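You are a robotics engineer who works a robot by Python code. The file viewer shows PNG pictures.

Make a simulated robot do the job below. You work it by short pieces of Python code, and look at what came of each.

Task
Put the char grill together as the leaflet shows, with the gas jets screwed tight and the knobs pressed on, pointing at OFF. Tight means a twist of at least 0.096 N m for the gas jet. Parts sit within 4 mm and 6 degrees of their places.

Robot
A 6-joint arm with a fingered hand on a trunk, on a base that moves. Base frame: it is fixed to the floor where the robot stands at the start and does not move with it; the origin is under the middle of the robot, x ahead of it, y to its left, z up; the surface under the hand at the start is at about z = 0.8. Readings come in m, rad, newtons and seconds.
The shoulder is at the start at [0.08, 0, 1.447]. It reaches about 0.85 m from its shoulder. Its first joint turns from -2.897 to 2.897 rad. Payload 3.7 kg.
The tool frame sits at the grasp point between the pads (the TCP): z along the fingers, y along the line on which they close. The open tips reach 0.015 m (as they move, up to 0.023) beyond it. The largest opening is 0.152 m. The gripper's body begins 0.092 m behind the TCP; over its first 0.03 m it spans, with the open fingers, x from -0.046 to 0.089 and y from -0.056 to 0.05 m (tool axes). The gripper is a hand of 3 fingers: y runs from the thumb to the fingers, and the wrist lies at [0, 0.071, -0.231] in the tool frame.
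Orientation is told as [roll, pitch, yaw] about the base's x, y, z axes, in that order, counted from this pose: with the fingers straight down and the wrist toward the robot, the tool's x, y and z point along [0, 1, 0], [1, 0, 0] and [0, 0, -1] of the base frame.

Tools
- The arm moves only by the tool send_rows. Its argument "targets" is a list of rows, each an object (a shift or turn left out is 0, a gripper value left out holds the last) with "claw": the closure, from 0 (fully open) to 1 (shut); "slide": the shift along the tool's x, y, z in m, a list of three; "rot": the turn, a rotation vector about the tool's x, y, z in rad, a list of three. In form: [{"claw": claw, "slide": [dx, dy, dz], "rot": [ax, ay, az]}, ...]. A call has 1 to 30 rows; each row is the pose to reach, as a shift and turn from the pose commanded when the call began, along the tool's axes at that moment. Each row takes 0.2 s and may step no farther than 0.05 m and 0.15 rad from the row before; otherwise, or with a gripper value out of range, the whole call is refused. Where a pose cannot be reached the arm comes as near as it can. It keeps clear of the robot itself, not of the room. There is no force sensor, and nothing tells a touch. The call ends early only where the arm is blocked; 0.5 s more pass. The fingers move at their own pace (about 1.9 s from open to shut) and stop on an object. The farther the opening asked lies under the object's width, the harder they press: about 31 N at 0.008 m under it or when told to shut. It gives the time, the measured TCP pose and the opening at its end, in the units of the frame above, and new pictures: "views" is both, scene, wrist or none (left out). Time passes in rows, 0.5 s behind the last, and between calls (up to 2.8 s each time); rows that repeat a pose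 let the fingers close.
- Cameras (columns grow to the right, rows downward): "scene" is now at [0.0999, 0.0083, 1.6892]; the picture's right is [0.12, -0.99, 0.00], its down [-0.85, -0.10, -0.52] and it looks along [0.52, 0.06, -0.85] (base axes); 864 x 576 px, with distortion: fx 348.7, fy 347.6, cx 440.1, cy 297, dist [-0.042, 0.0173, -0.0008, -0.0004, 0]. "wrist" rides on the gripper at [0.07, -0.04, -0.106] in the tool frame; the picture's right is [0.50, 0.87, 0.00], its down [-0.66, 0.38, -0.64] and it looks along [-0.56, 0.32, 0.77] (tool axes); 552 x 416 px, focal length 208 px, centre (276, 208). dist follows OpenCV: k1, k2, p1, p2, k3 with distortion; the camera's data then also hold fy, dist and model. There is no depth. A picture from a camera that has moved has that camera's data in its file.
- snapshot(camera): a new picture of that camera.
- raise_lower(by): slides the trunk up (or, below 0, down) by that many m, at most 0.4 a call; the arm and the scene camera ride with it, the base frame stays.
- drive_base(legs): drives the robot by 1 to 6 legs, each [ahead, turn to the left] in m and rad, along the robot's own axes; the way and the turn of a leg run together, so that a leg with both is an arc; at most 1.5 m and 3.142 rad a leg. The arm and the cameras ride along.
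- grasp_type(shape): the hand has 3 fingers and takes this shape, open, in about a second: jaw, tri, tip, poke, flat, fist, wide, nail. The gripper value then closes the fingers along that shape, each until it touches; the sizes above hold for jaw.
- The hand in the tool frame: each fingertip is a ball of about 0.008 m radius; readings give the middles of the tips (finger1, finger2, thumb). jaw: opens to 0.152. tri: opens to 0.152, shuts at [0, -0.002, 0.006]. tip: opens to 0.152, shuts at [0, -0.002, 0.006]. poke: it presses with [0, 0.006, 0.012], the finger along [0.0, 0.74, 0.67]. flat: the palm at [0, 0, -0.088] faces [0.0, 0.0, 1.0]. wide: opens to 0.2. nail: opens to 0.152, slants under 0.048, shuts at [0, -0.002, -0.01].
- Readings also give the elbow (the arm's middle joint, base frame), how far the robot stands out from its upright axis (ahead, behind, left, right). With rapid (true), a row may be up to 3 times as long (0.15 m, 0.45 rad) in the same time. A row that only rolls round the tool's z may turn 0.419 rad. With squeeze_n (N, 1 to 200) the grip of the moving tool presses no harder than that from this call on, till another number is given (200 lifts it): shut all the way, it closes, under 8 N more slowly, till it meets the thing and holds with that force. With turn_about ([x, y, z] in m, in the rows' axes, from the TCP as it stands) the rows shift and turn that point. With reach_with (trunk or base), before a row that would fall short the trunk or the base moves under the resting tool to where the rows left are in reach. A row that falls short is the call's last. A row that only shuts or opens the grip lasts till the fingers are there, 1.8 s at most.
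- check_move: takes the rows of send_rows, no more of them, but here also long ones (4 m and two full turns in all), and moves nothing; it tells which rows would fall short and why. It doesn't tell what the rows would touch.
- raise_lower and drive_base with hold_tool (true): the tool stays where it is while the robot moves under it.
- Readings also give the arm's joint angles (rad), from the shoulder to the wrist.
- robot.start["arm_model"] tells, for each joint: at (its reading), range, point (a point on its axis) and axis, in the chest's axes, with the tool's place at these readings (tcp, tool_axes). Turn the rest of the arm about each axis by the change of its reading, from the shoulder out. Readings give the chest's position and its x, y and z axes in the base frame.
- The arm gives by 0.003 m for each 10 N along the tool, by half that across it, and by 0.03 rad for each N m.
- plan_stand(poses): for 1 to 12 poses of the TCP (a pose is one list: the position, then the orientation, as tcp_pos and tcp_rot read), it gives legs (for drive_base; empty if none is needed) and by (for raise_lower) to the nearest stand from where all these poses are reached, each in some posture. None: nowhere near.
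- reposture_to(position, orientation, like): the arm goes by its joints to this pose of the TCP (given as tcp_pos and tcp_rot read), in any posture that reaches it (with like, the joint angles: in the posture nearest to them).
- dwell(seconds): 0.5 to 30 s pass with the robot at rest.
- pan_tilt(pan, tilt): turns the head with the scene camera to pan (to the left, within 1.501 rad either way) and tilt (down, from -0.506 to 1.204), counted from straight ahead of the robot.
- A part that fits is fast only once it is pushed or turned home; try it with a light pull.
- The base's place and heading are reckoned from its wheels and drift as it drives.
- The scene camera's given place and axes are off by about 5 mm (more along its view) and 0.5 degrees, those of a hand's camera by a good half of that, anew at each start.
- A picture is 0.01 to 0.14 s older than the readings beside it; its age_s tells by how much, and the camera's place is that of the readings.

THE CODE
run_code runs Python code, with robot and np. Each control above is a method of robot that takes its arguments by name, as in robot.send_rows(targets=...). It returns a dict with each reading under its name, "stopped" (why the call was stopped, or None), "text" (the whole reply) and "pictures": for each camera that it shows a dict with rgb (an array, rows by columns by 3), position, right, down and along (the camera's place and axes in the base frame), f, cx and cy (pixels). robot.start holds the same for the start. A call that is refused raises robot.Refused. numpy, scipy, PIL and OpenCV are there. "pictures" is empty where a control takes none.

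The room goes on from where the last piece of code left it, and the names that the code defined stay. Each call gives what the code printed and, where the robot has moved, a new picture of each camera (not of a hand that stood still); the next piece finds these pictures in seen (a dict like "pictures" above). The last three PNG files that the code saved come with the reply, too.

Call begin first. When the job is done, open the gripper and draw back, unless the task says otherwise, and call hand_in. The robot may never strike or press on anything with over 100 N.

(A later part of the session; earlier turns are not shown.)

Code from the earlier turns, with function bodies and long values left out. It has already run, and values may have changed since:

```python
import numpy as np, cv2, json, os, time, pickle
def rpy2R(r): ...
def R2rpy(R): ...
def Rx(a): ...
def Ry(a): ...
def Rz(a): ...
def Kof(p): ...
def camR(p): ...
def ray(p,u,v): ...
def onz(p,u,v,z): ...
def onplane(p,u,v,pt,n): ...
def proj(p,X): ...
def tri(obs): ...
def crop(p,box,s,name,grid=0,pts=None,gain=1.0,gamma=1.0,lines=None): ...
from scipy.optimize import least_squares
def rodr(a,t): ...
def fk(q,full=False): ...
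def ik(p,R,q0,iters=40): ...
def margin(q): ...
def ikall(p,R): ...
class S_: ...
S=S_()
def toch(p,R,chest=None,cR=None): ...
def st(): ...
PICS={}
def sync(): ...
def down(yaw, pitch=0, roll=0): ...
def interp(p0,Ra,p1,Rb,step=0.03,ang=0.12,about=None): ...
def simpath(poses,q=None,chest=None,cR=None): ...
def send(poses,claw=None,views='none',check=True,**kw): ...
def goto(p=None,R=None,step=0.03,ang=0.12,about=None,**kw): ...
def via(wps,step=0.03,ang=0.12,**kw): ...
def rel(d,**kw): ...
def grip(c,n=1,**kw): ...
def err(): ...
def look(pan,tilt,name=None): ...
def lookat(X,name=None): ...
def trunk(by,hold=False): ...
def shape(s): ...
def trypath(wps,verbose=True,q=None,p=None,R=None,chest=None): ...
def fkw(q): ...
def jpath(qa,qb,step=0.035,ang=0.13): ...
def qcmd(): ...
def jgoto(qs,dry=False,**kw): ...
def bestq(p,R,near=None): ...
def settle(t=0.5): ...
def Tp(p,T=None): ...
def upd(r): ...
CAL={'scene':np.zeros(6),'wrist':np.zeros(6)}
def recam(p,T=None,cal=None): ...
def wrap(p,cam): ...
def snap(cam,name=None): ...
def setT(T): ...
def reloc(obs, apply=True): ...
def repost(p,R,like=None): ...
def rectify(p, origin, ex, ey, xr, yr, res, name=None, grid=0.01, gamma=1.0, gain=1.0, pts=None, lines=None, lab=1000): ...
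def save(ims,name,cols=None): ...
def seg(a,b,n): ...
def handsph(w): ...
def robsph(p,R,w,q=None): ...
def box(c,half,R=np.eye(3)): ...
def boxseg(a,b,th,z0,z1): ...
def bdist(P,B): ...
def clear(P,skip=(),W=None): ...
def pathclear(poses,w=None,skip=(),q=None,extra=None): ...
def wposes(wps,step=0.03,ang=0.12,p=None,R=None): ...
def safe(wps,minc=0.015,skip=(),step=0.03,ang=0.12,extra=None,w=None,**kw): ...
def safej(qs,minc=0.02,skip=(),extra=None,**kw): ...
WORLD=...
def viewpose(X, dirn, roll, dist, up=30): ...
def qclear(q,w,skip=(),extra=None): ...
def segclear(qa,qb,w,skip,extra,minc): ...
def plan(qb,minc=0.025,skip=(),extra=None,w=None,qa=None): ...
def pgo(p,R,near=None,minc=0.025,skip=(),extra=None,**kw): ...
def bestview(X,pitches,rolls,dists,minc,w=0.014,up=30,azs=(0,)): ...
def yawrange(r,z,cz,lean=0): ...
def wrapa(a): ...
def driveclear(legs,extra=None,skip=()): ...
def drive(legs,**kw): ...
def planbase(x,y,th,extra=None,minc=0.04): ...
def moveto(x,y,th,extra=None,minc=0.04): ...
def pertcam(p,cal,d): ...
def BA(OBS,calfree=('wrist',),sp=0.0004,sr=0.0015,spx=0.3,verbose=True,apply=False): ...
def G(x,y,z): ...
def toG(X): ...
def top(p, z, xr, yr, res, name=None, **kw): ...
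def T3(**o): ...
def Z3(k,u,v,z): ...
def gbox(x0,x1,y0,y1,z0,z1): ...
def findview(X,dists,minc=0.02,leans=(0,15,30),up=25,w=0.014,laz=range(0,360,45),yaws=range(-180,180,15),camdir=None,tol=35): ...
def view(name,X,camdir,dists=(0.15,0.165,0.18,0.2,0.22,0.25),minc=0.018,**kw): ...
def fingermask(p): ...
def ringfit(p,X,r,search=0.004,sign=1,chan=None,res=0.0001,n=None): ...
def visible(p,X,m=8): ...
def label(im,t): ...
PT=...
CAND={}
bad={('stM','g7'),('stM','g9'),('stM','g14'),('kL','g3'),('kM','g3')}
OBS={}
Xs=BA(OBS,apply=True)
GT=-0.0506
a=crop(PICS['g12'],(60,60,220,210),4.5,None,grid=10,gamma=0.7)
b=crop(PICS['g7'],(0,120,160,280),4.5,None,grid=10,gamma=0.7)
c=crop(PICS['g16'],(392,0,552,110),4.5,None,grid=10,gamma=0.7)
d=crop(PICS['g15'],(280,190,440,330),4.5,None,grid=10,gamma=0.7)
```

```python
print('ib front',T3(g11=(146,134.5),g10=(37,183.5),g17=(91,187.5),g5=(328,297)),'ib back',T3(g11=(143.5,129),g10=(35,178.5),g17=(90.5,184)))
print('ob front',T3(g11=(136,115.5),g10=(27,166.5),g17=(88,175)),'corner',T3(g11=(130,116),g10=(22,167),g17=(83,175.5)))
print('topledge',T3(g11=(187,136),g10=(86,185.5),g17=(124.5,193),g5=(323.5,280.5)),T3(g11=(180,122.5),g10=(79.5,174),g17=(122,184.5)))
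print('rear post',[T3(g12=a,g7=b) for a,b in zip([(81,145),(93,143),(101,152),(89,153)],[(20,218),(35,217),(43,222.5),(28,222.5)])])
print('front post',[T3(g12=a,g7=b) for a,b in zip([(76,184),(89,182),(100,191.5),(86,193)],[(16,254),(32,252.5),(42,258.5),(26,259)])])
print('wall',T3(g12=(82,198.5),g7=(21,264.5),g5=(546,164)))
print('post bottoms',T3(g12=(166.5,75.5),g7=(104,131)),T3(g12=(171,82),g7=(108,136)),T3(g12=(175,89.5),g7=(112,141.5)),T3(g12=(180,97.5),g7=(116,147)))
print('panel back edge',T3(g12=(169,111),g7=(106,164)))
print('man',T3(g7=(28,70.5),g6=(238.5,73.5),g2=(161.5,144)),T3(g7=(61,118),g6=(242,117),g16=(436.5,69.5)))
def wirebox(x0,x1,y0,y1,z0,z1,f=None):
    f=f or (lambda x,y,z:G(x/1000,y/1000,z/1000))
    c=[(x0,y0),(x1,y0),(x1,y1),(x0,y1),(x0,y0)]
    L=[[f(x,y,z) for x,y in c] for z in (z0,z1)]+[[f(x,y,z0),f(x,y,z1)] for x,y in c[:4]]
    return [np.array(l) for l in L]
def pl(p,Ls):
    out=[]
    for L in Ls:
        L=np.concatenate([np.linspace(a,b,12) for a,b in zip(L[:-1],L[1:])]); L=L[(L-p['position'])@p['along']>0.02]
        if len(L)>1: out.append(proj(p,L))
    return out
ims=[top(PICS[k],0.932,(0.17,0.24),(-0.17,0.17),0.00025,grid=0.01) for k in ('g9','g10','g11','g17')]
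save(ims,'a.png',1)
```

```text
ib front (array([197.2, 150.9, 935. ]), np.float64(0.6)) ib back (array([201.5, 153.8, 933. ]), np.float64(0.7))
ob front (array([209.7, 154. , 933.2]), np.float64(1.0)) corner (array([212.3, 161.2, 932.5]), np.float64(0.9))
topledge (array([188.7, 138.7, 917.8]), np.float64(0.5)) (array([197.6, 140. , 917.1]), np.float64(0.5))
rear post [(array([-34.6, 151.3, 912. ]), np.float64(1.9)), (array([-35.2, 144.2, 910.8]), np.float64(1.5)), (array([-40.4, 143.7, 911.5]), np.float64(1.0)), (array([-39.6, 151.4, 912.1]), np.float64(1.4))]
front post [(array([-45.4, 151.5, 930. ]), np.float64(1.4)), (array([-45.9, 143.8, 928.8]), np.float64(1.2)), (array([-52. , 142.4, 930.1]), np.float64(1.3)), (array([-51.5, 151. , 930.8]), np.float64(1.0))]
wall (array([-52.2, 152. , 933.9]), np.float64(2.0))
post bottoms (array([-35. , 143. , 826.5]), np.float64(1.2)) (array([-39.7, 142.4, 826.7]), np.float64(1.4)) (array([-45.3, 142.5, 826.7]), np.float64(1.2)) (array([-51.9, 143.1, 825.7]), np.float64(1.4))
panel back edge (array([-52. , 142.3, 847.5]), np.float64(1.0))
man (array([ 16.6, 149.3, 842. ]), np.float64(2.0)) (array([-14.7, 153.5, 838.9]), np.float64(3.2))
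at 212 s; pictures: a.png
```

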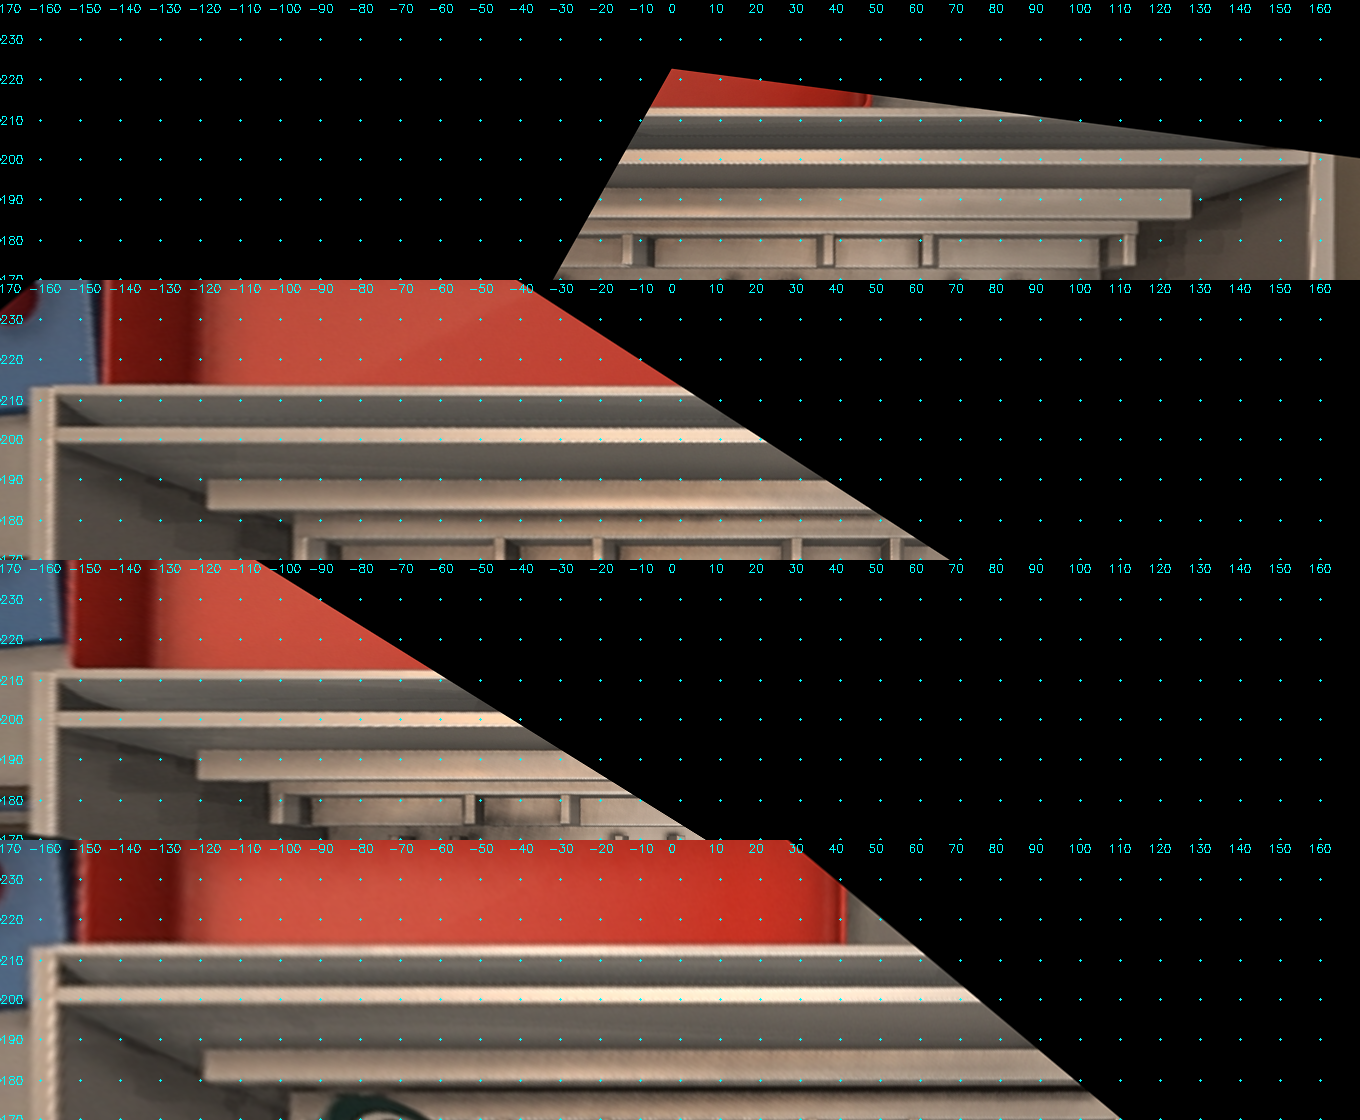

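```python
def gb(x0,x1,y0,y1,z0,z1): return gbox(*(np.array([x0,x1,y0,y1,z0,z1])/1000))
GB=dict(gL=(-52,212.5,152.5,158.5,800,934.5),gR=(-52,212.5,-158.5,-152.5,800,934.5),gB=(197.5,212.5,-158.5,158.5,800,934.5),
 gB3=(188.7,198,-139,139,912,917.5),gB2=(178,198,-137,137,885,899),gledge=(156,198,-152.5,152.5,800,860.5),gguide=(156,175.5,-117,117,860,868),gfloor=(-52,212,-158,158,800,826.5),gman=(-15.5,15.5,-152.5,152.5,800,840),
 gpanel=(-120,-52,-158.5,158.5,800,847.5),gstem=(-93.6,-87.6,-105,105,840,858),
 gpL=(-52,-45.4,143,153,800,930),gpR=(-52,-45.4,-153,-143,800,930),gqL=(-40,-35,143,153,800,912),gqR=(-40,-35,-153,-143,800,912))
WORLD.update({k:gb(*v) for k,v in GB.items()})
QL=np.array([-1.75,0.1,0,2.3,0,-1.5,2.2])
safej(plan(QL),minc=0.015); settle()
look(-0.35,0.95,'r0'); look(0.45,0.95,'r1'); look(0,0.9,'r2')
trunk(-0.3); settle(); st()
look(-0.45,0.7,'r3'); look(0.5,0.7,'r4'); look(0,0.75,'r5')
trunk(0.3); settle(); sync(); st()
ims=[]
for v in ('r0','r1','r2','r3','r4','r5'):
    for X in [G(0,.1017,.847),G(0,-.1017,.847),G(.2125,.1585,.9345),G(.2125,-.1585,.9345),G(-.052,.1585,.9345),G(-.052,-.1585,.9345)]:
        u,w_=proj(PICS[v],X)[0]; ims.append(crop(PICS[v],(int(u)-12,int(w_)-10,int(u)+12,int(w_)+10),10,None,grid=5,pts=[(u,w_)]))
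save(ims,'a.png',6)
```

```text
t 226.9 p [0.1523 0.2547 0.8293] rpy [ 0.685  -0.046  -0.7082] w 0.0164 q [-1.742  0.105  0.     2.311  0.005 -1.517  2.196] chest [ 0.0752 -0.1626  1.1744] base [ 0.0736 -0.1622  0.0138]
t 235.8 p [0.1524 0.2556 1.128 ] rpy [ 0.685  -0.046  -0.7082] w 0.0164 q [-1.742  0.106  0.     2.311  0.005 -1.517  2.196] chest [ 0.0753 -0.1617  1.4727] base [ 0.0736 -0.1622  0.0138]
at 236 s; pictures: scene, wrist, a.png
```

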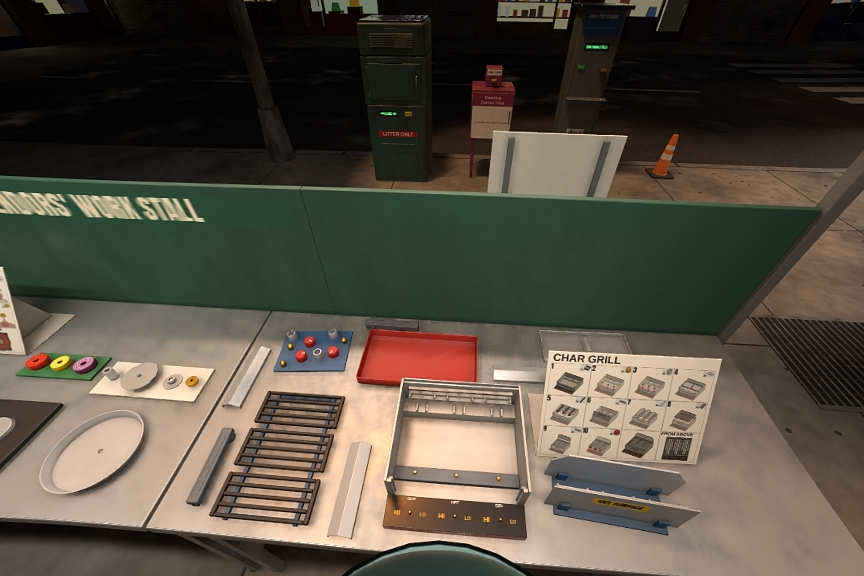

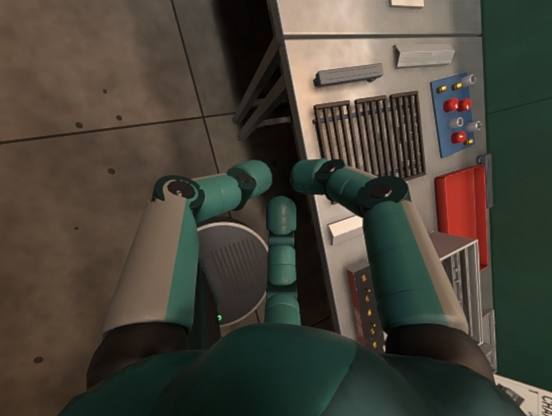

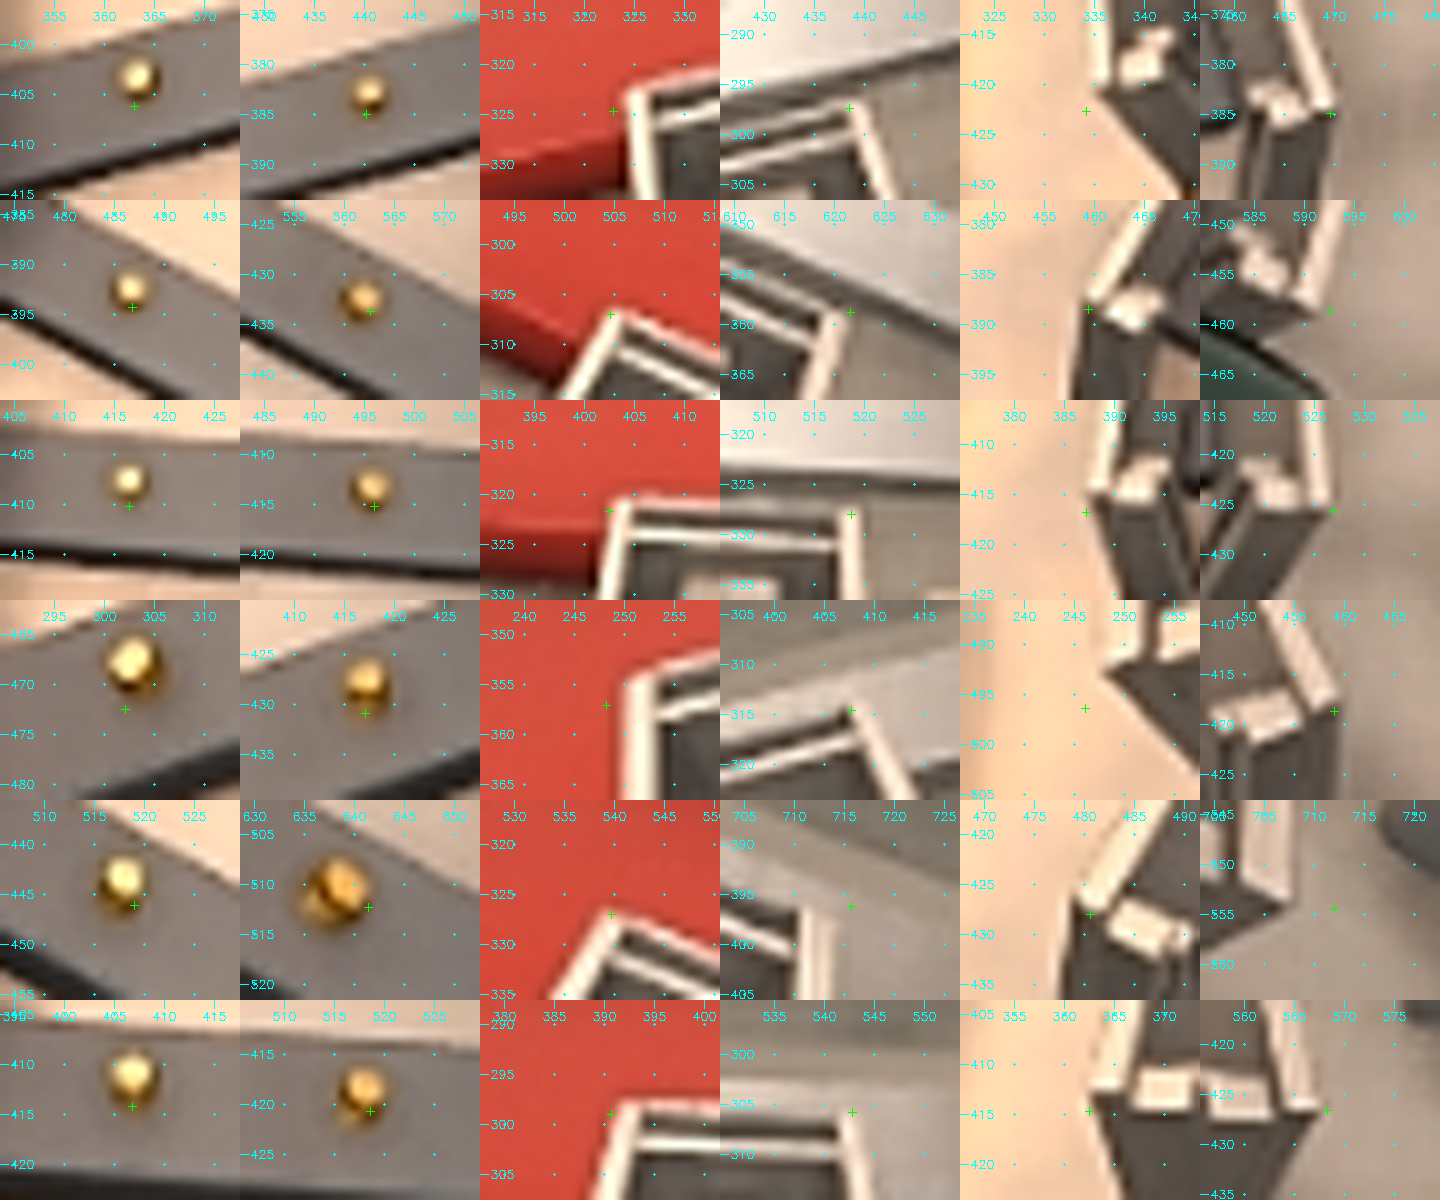

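```python
XS=[G(0,.1017,.849),G(0,-.1017,.849),G(.2125,.1585,.9345),G(.2125,-.1585,.9345),G(-.052,.1585,.9345),G(-.052,-.1585,.9345)]
UV={'r0':[(363.4,403.1),(440.4,382.7),(324,322.7),(439.3,296.7),(335,421.2),(470,384.5)],
'r1':[(486.6,392.3),(562,432.2),(505,306.3),(621.3,358.7),(459.2,387.3),(591.5,458.7)],
'r2':[(416.5,407.3),(495.8,413.2),(403,320.2),(519.5,327.3),(387.5,415),(526.5,425)],
'r3':[(302.7,467.3),(417.2,427.2),(250.2,354.5),(408.3,314),(248,492.3),(459.4,418)],
'r4':[(518,443.3),(639,509.7),(539.7,326.7),(714.3,397.2),(479,427),(708,554)],
'r5':[(406.8,410.5),(518.2,418),(392,297.8),(543.2,305.2),(362.7,412.7),(567.5,426.5)]}
f=lambda c:np.concatenate([(proj(recam(PICS[v],None,c),XS)-np.array(UV[v])).ravel() for v in UV]+[c/np.array([.01,.01,.015,.02,.02,.02])*0.4])
s=least_squares(f,np.zeros(6),x_scale=0.001); print(s.x*1000,np.sqrt(np.mean(s.fun**2)),np.abs(s.fun).max())
CAL['scene']=s.x
for k in PICS: PICS[k]=recam(PICS[k])
lib12=r'''
SIFT=cv2.SIFT_create(nfeatures=6000,contrastThreshold=0.02)
def feats(p):
    g=cv2.resize(cv2.cvtColor(p['rgb'],cv2.COLOR_RGB2GRAY),None,fx=2,fy=2,interpolation=cv2.INTER_CUBIC)
    k,d=SIFT.detectAndCompute(g,None); d=np.sqrt(d/d.sum(1,keepdims=True))
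    return (np.array([a.pt for a in k])+0.5)/2-0.5-0.125,d.astype(np.float32)
def match(d1,d2,ratio=0.85):
    m=cv2.BFMatcher().knnMatch(d1,d2,k=2); return np.array([(a.queryIdx,a.trainIdx) for a,b in m if a.distance<ratio*b.distance])
def autoreloc(p=None,apply=True,rad=22):
    if p is None: p=lookat([0.8,-0.2,0.85])
    uv,d=feats(p); pr=proj(p,LMX); front=(LMX-p['position'])@p['along']>0.2
    I=[];J=[]
    for i in np.where(front)[0]:
        c=np.where(np.abs(uv-pr[i]).max(1)<rad)[0]
        if len(c)<1: continue
        ds=np.linalg.norm(d[c]-LMD[i],axis=1); o=np.argsort(ds)
        if ds[o[0]]<0.5 and (len(c)<2 or ds[o[0]]<0.85*ds[o[1]]): I.append(i);J.append(c[o[0]])
    X=LMX[I];U=uv[J]; f=lambda T:(proj(recam(p,T),X)-U).ravel(); T=p['T']
    for fs in (6,2,0.7): T=least_squares(f,T,x_scale=0.01,loss='cauchy',f_scale=fs).x
    r=np.linalg.norm(f(T).reshape(-1,2),axis=1); n=(r<1.5).sum()
    b0=np.r_[Rz(-S.T[2])[:2,:2]@(S.base[:2]-S.T[:2]),0]
    print('reloc: %d of %d, median %.2f px, base shift'%(n,len(r),np.median(r[r<1.5])),np.round((Tp(b0,T)-Tp(b0))[:2]*1000,1),'turn %.4f'%(T[2]-S.T[2]))
    if n<20: raise RuntimeError('reloc weak')
    if apply: setT(T)
    return recam(p,T)
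'''
open('lib12.py','w').write(lib12); exec(lib12)
FE={v:feats(PICS[v]) for v in UV}
LX=[];LD=[]
for a,b in [('r0','r3'),('r1','r4'),('r2','r5')]:
    for i,j in match(FE[a][1],FE[b][1]):
        X,r=tri([(PICS[a],*FE[a][0][i]),(PICS[b],*FE[b][0][j])])
        if np.abs(r).max()<0.6 and 0.3<X[0]<1.25 and 0.78<X[2]<1.35 and abs(X[1])<1.6:
            LX+=[X,X];LD+=[FE[a][1][i],FE[b][1][j]]
LMX=np.array(LX);LMD=np.array(LD); print(len(LMX))
for k in ('s1','s2','s3','s4','s5','s6'):
    PICS[k]=autoreloc(PICS[k],apply=False); print(k,PICS[k]['T'])
crop(PICS['r2'],(0,100,864,576),1.6,'a.png',pts=proj(PICS['r2'],LMX[::2]))
```

```text
[ 0.8579 -2.2338 -3.8952 -5.6701 -3.6214 -7.0994] 0.47843448729193033 1.2651777084020637
3038
reloc: 1356 of 1548, median 0.35 px, base shift [ 7.2 -2.5] turn 0.0094
s1 [ 0.0002 -0.0041  0.0041]
reloc: 1102 of 1348, median 0.56 px, base shift [ 6.7 -3.3] turn 0.0100
s2 [-0.0004 -0.005   0.0047]
reloc: 907 of 1082, median 0.46 px, base shift [-13.9  -4.2] turn -0.0019
s3 [-0.0192 -0.0049 -0.0071]
reloc: 845 of 1015, median 0.43 px, base shift [-14.6  -4.9] turn -0.0011
s4 [-0.0199 -0.0056 -0.0063]
reloc: 340 of 487, median 0.47 px, base shift [-15.1  -5.5] turn 0.0002
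s5 [-0.0207 -0.0064 -0.005 ]
reloc: 1403 of 1565, median 0.29 px, base shift [ 0.3 -0.1] turn 0.0005
s6 [-0.0053 -0.001  -0.0047]
at 236 s; pictures: a.png
```

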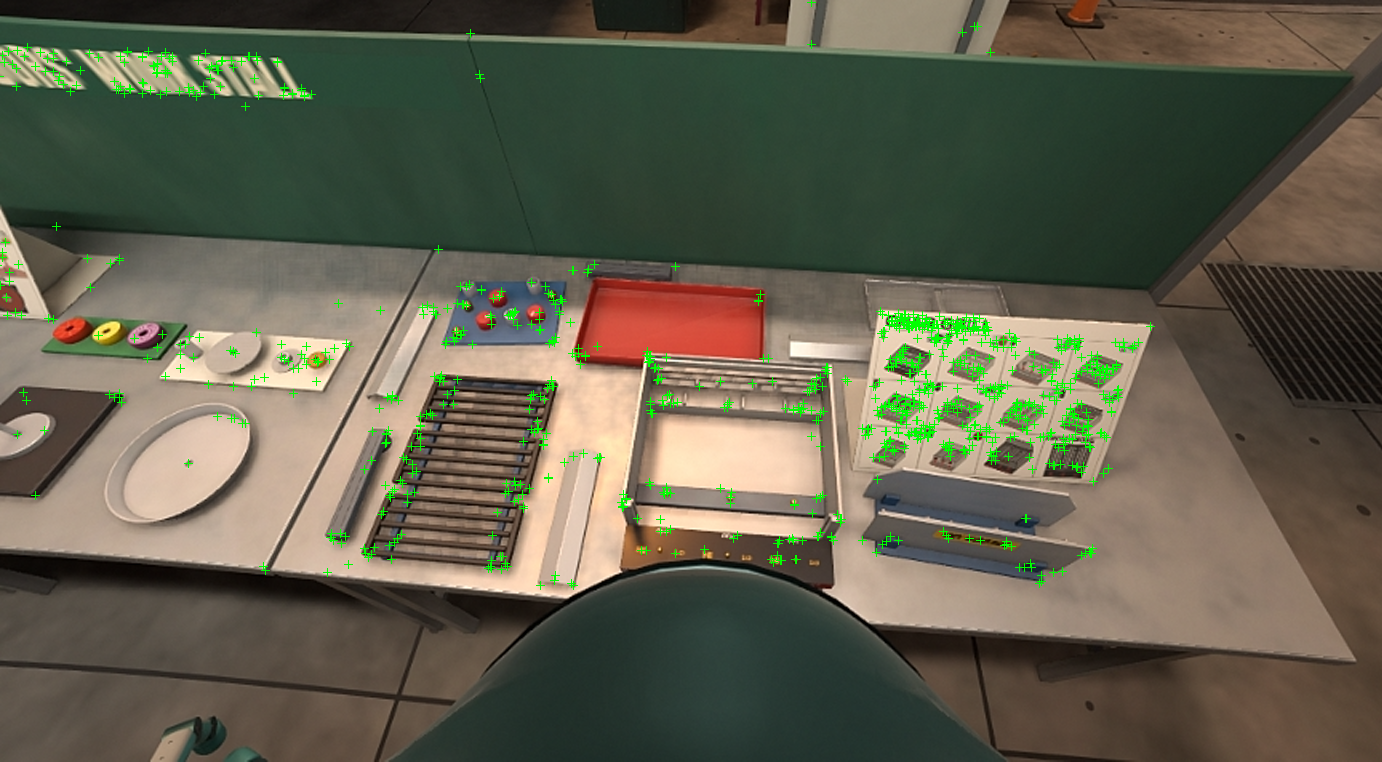

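```python
s1,s2=PICS['s1'],PICS['s2']
N={}
for n,(a,b) in dict(leafTL=((575.5,233),(619,214)),leafTR=((729.5,229.5),(819.5,212.5)),backTL=((598,324),(674,330.5)),backTR=((690.5,329),(819,337)),frontTL=((586,350.5),(668.5,367)),rackFL=((582,377.5),(662,423)),rackFR=((677,382.5),(817.5,431)),tableFL=((218,428),(43,507)),wallTop=((307,80),(290,65))).items():
    N[n],r=tri([(s1,*a),(s2,*b)]); print(n,N[n],np.abs(r).max())
print(onz(s1,562,332.5,0.8),onz(s1,697.5,327.5,0.8),'tableFR',onz(s1,843,404,.8),'back',onz(s1,280,230,.8),onz(s1,711,220.5,.8))
rectify(PICS['r2'],[0,0,0.81],[0,-1,0],[1,0,0],(-0.56,0.5),(0.33,1.13),0.00075,'a.png',grid=0.02)
w=PICS['wb1']=recam(PICS['wb1'],PICS['s5']['T'])
rectify(w,[0,0,0.81],[0,-1,0],[1,0,0],(0.25,0.95),(0.68,1.1),0.0006,'b.png',grid=0.02,gamma=0.8)
```

```text
leafTL [ 0.7225 -0.4177  1.065 ] 0.03
leafTR [ 0.7036 -0.8366  1.0642] 0.18
backTL [ 0.5229 -0.4553  0.9349] 0.67
backTR [ 0.4842 -0.6896  0.937 ] 0.36
frontTL [ 0.4589 -0.4088  0.9185] 0.06
rackFL [ 0.4335 -0.4302  0.8019] 0.28
rackFR [ 0.3939 -0.687   0.8022] 0.09
tableFL [0.3828 0.529  0.7945] 1.11
wallTop [1.1105 0.2492 1.2955] 0.45
[ 0.5772 -0.4167  0.8   ] [ 0.5561 -0.8356  0.8   ] tableFR [ 0.2964 -1.1022  0.8   ] back [1.0904 0.4935 0.8   ] [ 1.0059 -1.1361  0.8   ]
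at 236 s; pictures: a.png, b.png
```

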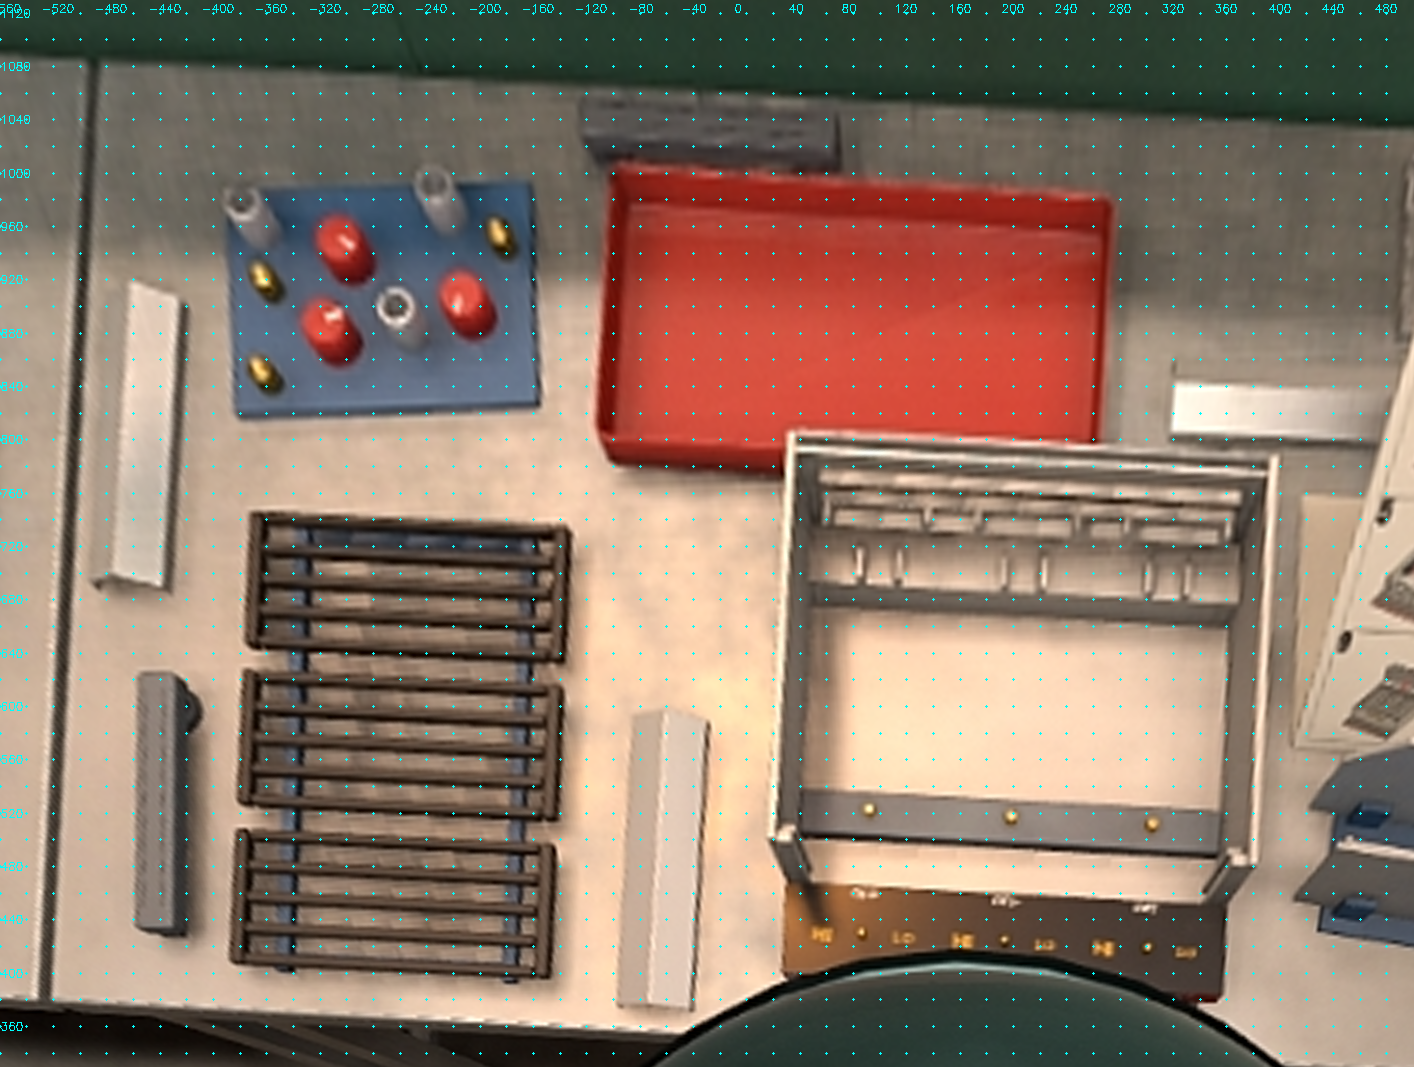

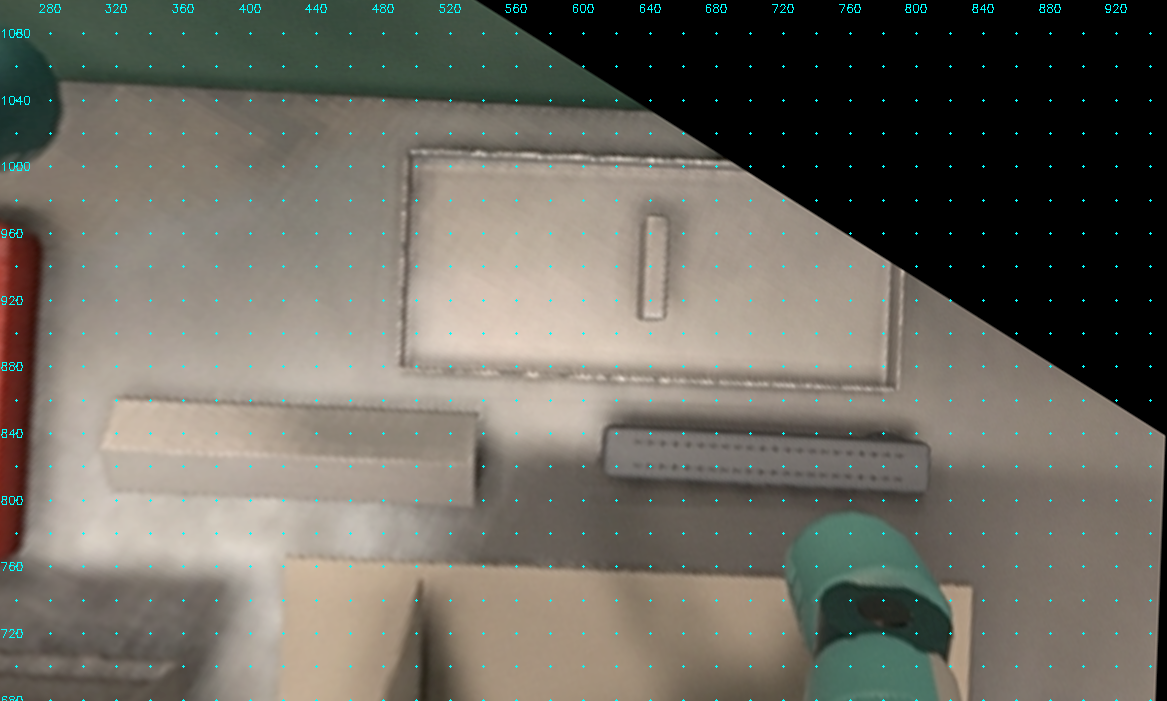

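```python
TH=-0.052
def tb(x0,x1,y0,y1,z0,z1,th=TH): return box([(x0+x1)/2,(y0+y1)/2,(z0+z1)/2],[abs(x1-x0)/2,abs(y1-y0)/2,abs(z1-z0)/2],Rz(th))
LF=np.array([N['leafTL'],N['leafTR'],[0.5772,-0.4167,0.8],[0.5561,-0.8356,0.8]])
ex=(LF[1]-LF[0]+LF[3]-LF[2]); ex/=np.linalg.norm(ex); ey=(LF[0]-LF[2]+LF[1]-LF[3]); ey-=ex*(ey@ex); ey/=np.linalg.norm(ey)
LC=LF.mean(0); LR=np.array([ex,ey,np.cross(ex,ey)]).T
WORLD.update(table=box([0.366+0.356,0.2-0.018,0.775],[0.358,1.33,0.025],Rz(TH)),wall=box([1.075+0.024,0.2,0.9],[0.025,1.5,0.41],Rz(TH)),
 leaf=box(LC,[0.212,0.153,0.004],LR),leafback=tb(0.57,0.76,-0.835,-0.42,0.8,0.805),
 lrib1=box([0.66,-0.503,0.85],[0.085,0.003,0.085],Rz(TH)@Ry(-0.5)),lrib2=box([0.648,-0.755,0.85],[0.085,0.003,0.085],Rz(TH)@Ry(-0.5)),
 splash=boxseg([0.528,-0.422],[0.479,-0.722],0.008,0.8,0.937),front=boxseg([0.468,-0.407],[0.418,-0.708],0.026,0.8,0.92),
 rack=boxseg([0.485,-0.438],[0.445,-0.695],0.105,0.8,0.83),
 red=tb(0.775,0.985,-0.27,0.105,0.8,0.835),grates=tb(0.39,0.74,0.135,0.38,0.8,0.835,-0.04),
 mat=tb(0.82,0.995,0.16,0.385,0.8,0.805,0.05),
 tentA=boxseg([0.375,0.067],[0.595,0.057],0.056,0.8,0.815),tentB=boxseg([0.69,0.46],[0.91,0.445],0.056,0.8,0.815),tentC=boxseg([0.834,-0.315],[0.824,-0.535],0.056,0.8,0.815),
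 burnA=boxseg([0.425,0.432],[0.615,0.428],0.032,0.8,0.83),burnB=boxseg([1.025,0.115],[1.015,-0.07],0.032,0.8,0.83),burnC=boxseg([0.83,-0.615],[0.82,-0.8],0.032,0.8,0.83),
 tray=tb(0.872,1.005,-0.79,-0.49,0.8,0.812),matparts=tb(0.83,0.985,0.17,0.38,0.8,0.835,0.05))
grip(0.7)
safej(plan([-0.9,0.3,0,2.45,0,-1.5,2.2]))
moveto(0.31,0.06,0.25); st()
p=autoreloc(); st()
```

```text
[[0.0, 0.892], [0.257, 0.0], [0.0, -0.655], [0.08, 0.0]] (np.float64(0.06340621088259586), 'legL')
t 248.7 p [0.6524 0.4637 1.2632] rpy [ 0.912   0.229  -1.3102] w 0.0463 q [-0.904  0.309  0.     2.44  -0.005 -1.496  2.201] chest [0.3137 0.0548 1.4721] base [0.3077 0.0567 0.2418]
reloc: 723 of 851, median 0.44 px, base shift [-5.8  3.3] turn 0.0024
t 250.3 p [0.6455 0.4697 1.2645] rpy [ 0.91    0.228  -1.3078] w 0.0463 q [-0.904  0.309  0.     2.44  -0.005 -1.496  2.201] chest [0.3086 0.0581 1.4723] base [0.3019 0.06   0.2442]
at 250 s; pictures: scene, wrist
```

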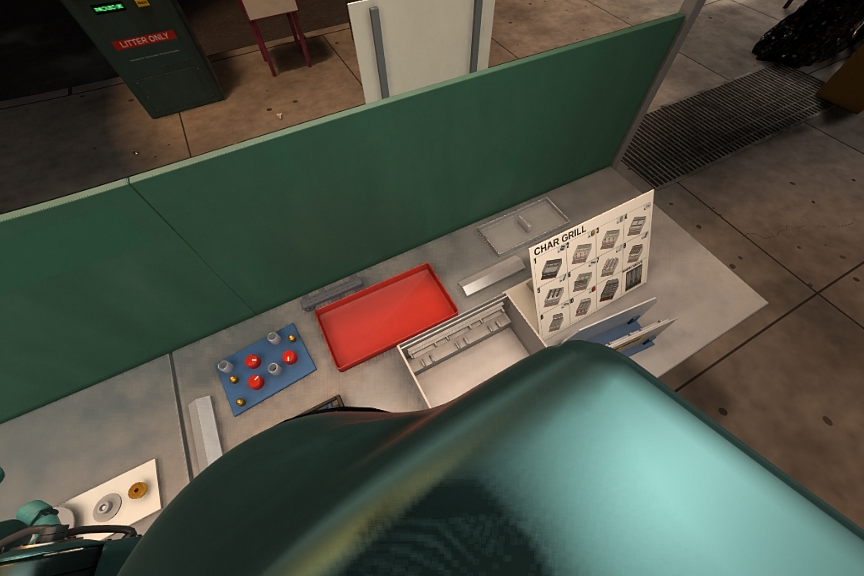

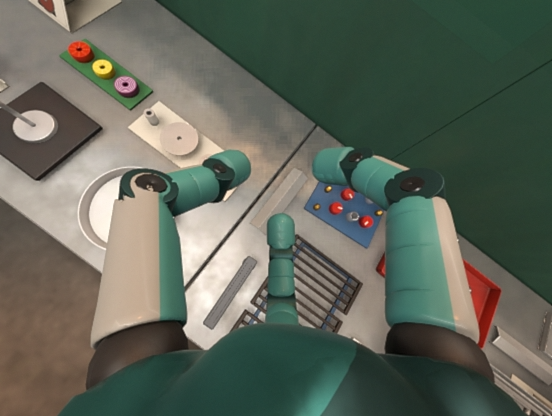

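```python
_upd0=upd
def upd(r):
    _upd0(r); S.base=np.array([S.chest[0],S.chest[1],np.arctan2(S.cR[1,0],S.cR[0,0])]); return r
upd(S.r)
trunk(-0.15); settle(); sync(); st()
grip(0.9)
ims=[]
for n,X,cd in [('m0',(0.875,0.34,0.815),(0.3,0.6,-1)),('m1',(0.90,0.32,0.815),(-0.3,0.5,-1)),('m2',(0.91,0.23,0.815),(0.3,0.6,-1)),('m3',(0.92,0.22,0.815),(-0.4,-0.3,-1)),('m4',(0.88,0.32,0.815),(-0.4,-0.4,-1))]:
    try: ims.append(view(n,X,cd,up=22,leans=(0,15,30,45))['rgb'])
    except RuntimeError as e: print(n,e)
save(ims,'a.png',3)
```

```text
t 253.2 p [0.6464 0.4691 1.1139] rpy [ 0.911   0.228  -1.3078] w 0.0463 q [-0.904  0.309  0.     2.438 -0.003 -1.492  2.201] chest [0.3086 0.06   1.3235] base [0.3086 0.06   0.2443]
m0 0.165 [ 0.45  0.68 -0.58]
m1 0.165 [-0.45  0.69 -0.58]
m2 0.165 [ 0.45  0.68 -0.58]
m3 0.165 [-0.82  0.   -0.58]
m4 0.165 [-0.69 -0.45 -0.58]
at 280 s; pictures: scene, wrist, a.png
```

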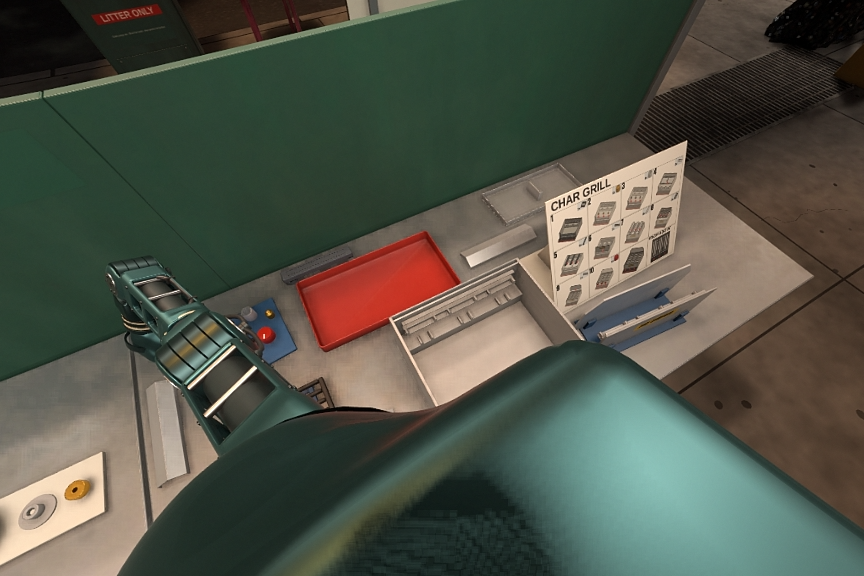

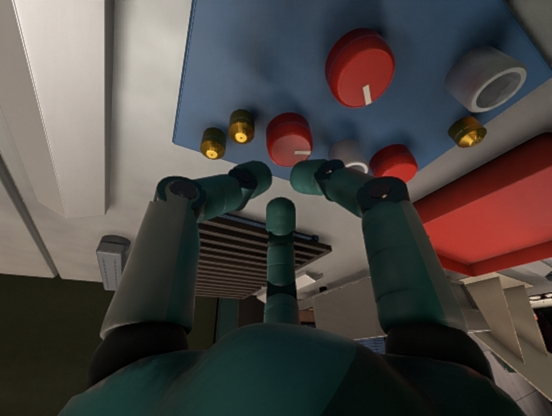

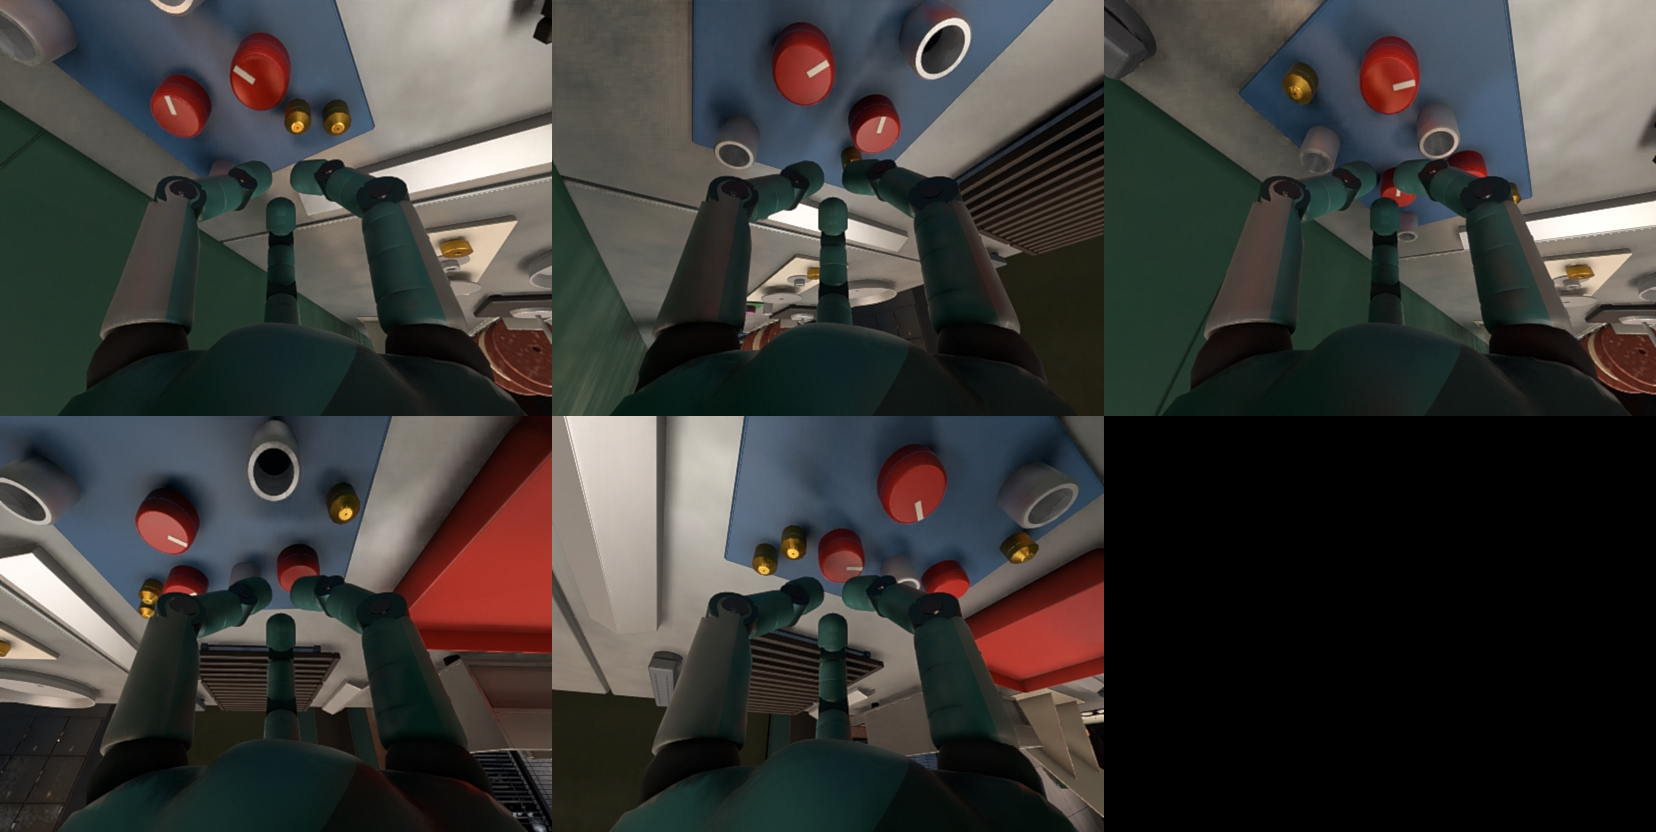

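```python
ims=[rectify(PICS[k],[0,0,0.822],[0,-1,0],[1,0,0],(-0.41,-0.14),(0.80,1.01),0.0005,None,grid=0.01,gamma=0.75) for k in ('r5','m0','m1','m2','m3','m4')]
save(ims,'a.png',3)
for k in ('m0','m1','m2','m3','m4'): print(k,PICS[k]['tcp'],PICS[k]['position'])
```

```text
m0 [0.8822 0.3554 0.8741] [0.8256 0.2679 0.9564]
m1 [0.894  0.334  0.8713] [0.955  0.2496 0.954 ]
m2 [0.9137 0.2461 0.8723] [0.8589 0.1587 0.955 ]
m3 [0.906  0.2194 0.8726] [1.0086 0.2212 0.9559]
m4 [0.8657 0.3152 0.872 ] [0.9497 0.3734 0.9542]
at 280 s; pictures: a.png
```

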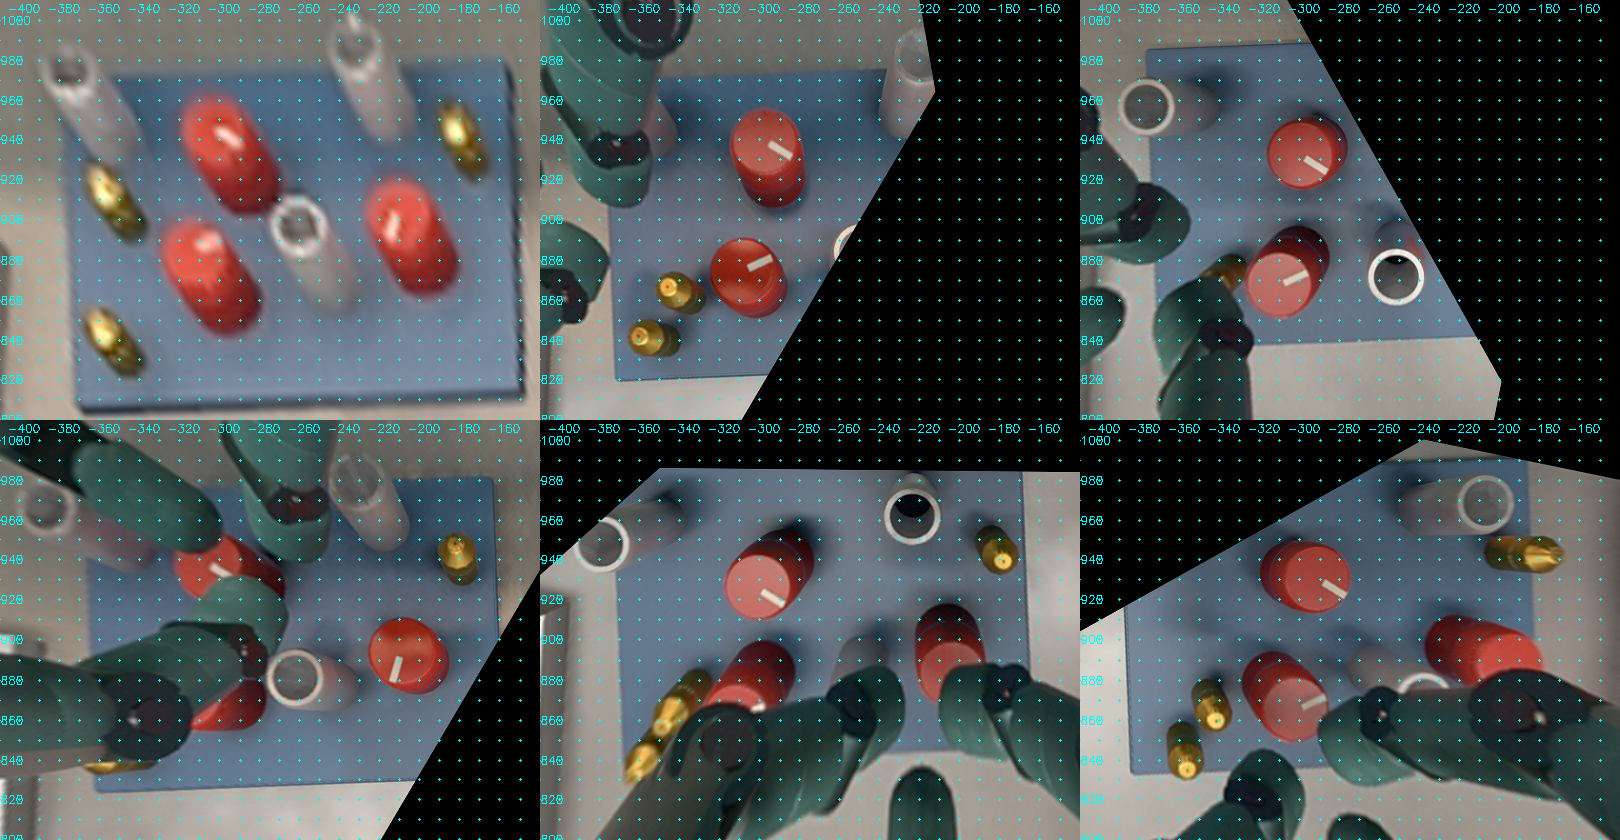

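```python
a=rectify(p,[0,0,0.822],[0,-1,0],[1,0,0],(-0.41,-0.14),(0.80,1.01),0.0005,None,grid=0.01,gamma=0.75)
ims=[a,crop(PICS['m0'],(275,90,365,145),6,None,grid=5,gamma=0.7),crop(PICS['m4'],(190,100,270,170),6,None,grid=5,gamma=0.7),crop(PICS['m3'],(310,55,390,125),6,None,grid=5,gamma=0.7),crop(PICS['m2'],(160,50,240,120),6,None,grid=5,gamma=0.7),crop(PICS['m4'],(430,100,510,170),6,None,grid=5,gamma=0.7)]
save(ims,'a.png',3)
```

```text
at 280 s; pictures: a.png
```

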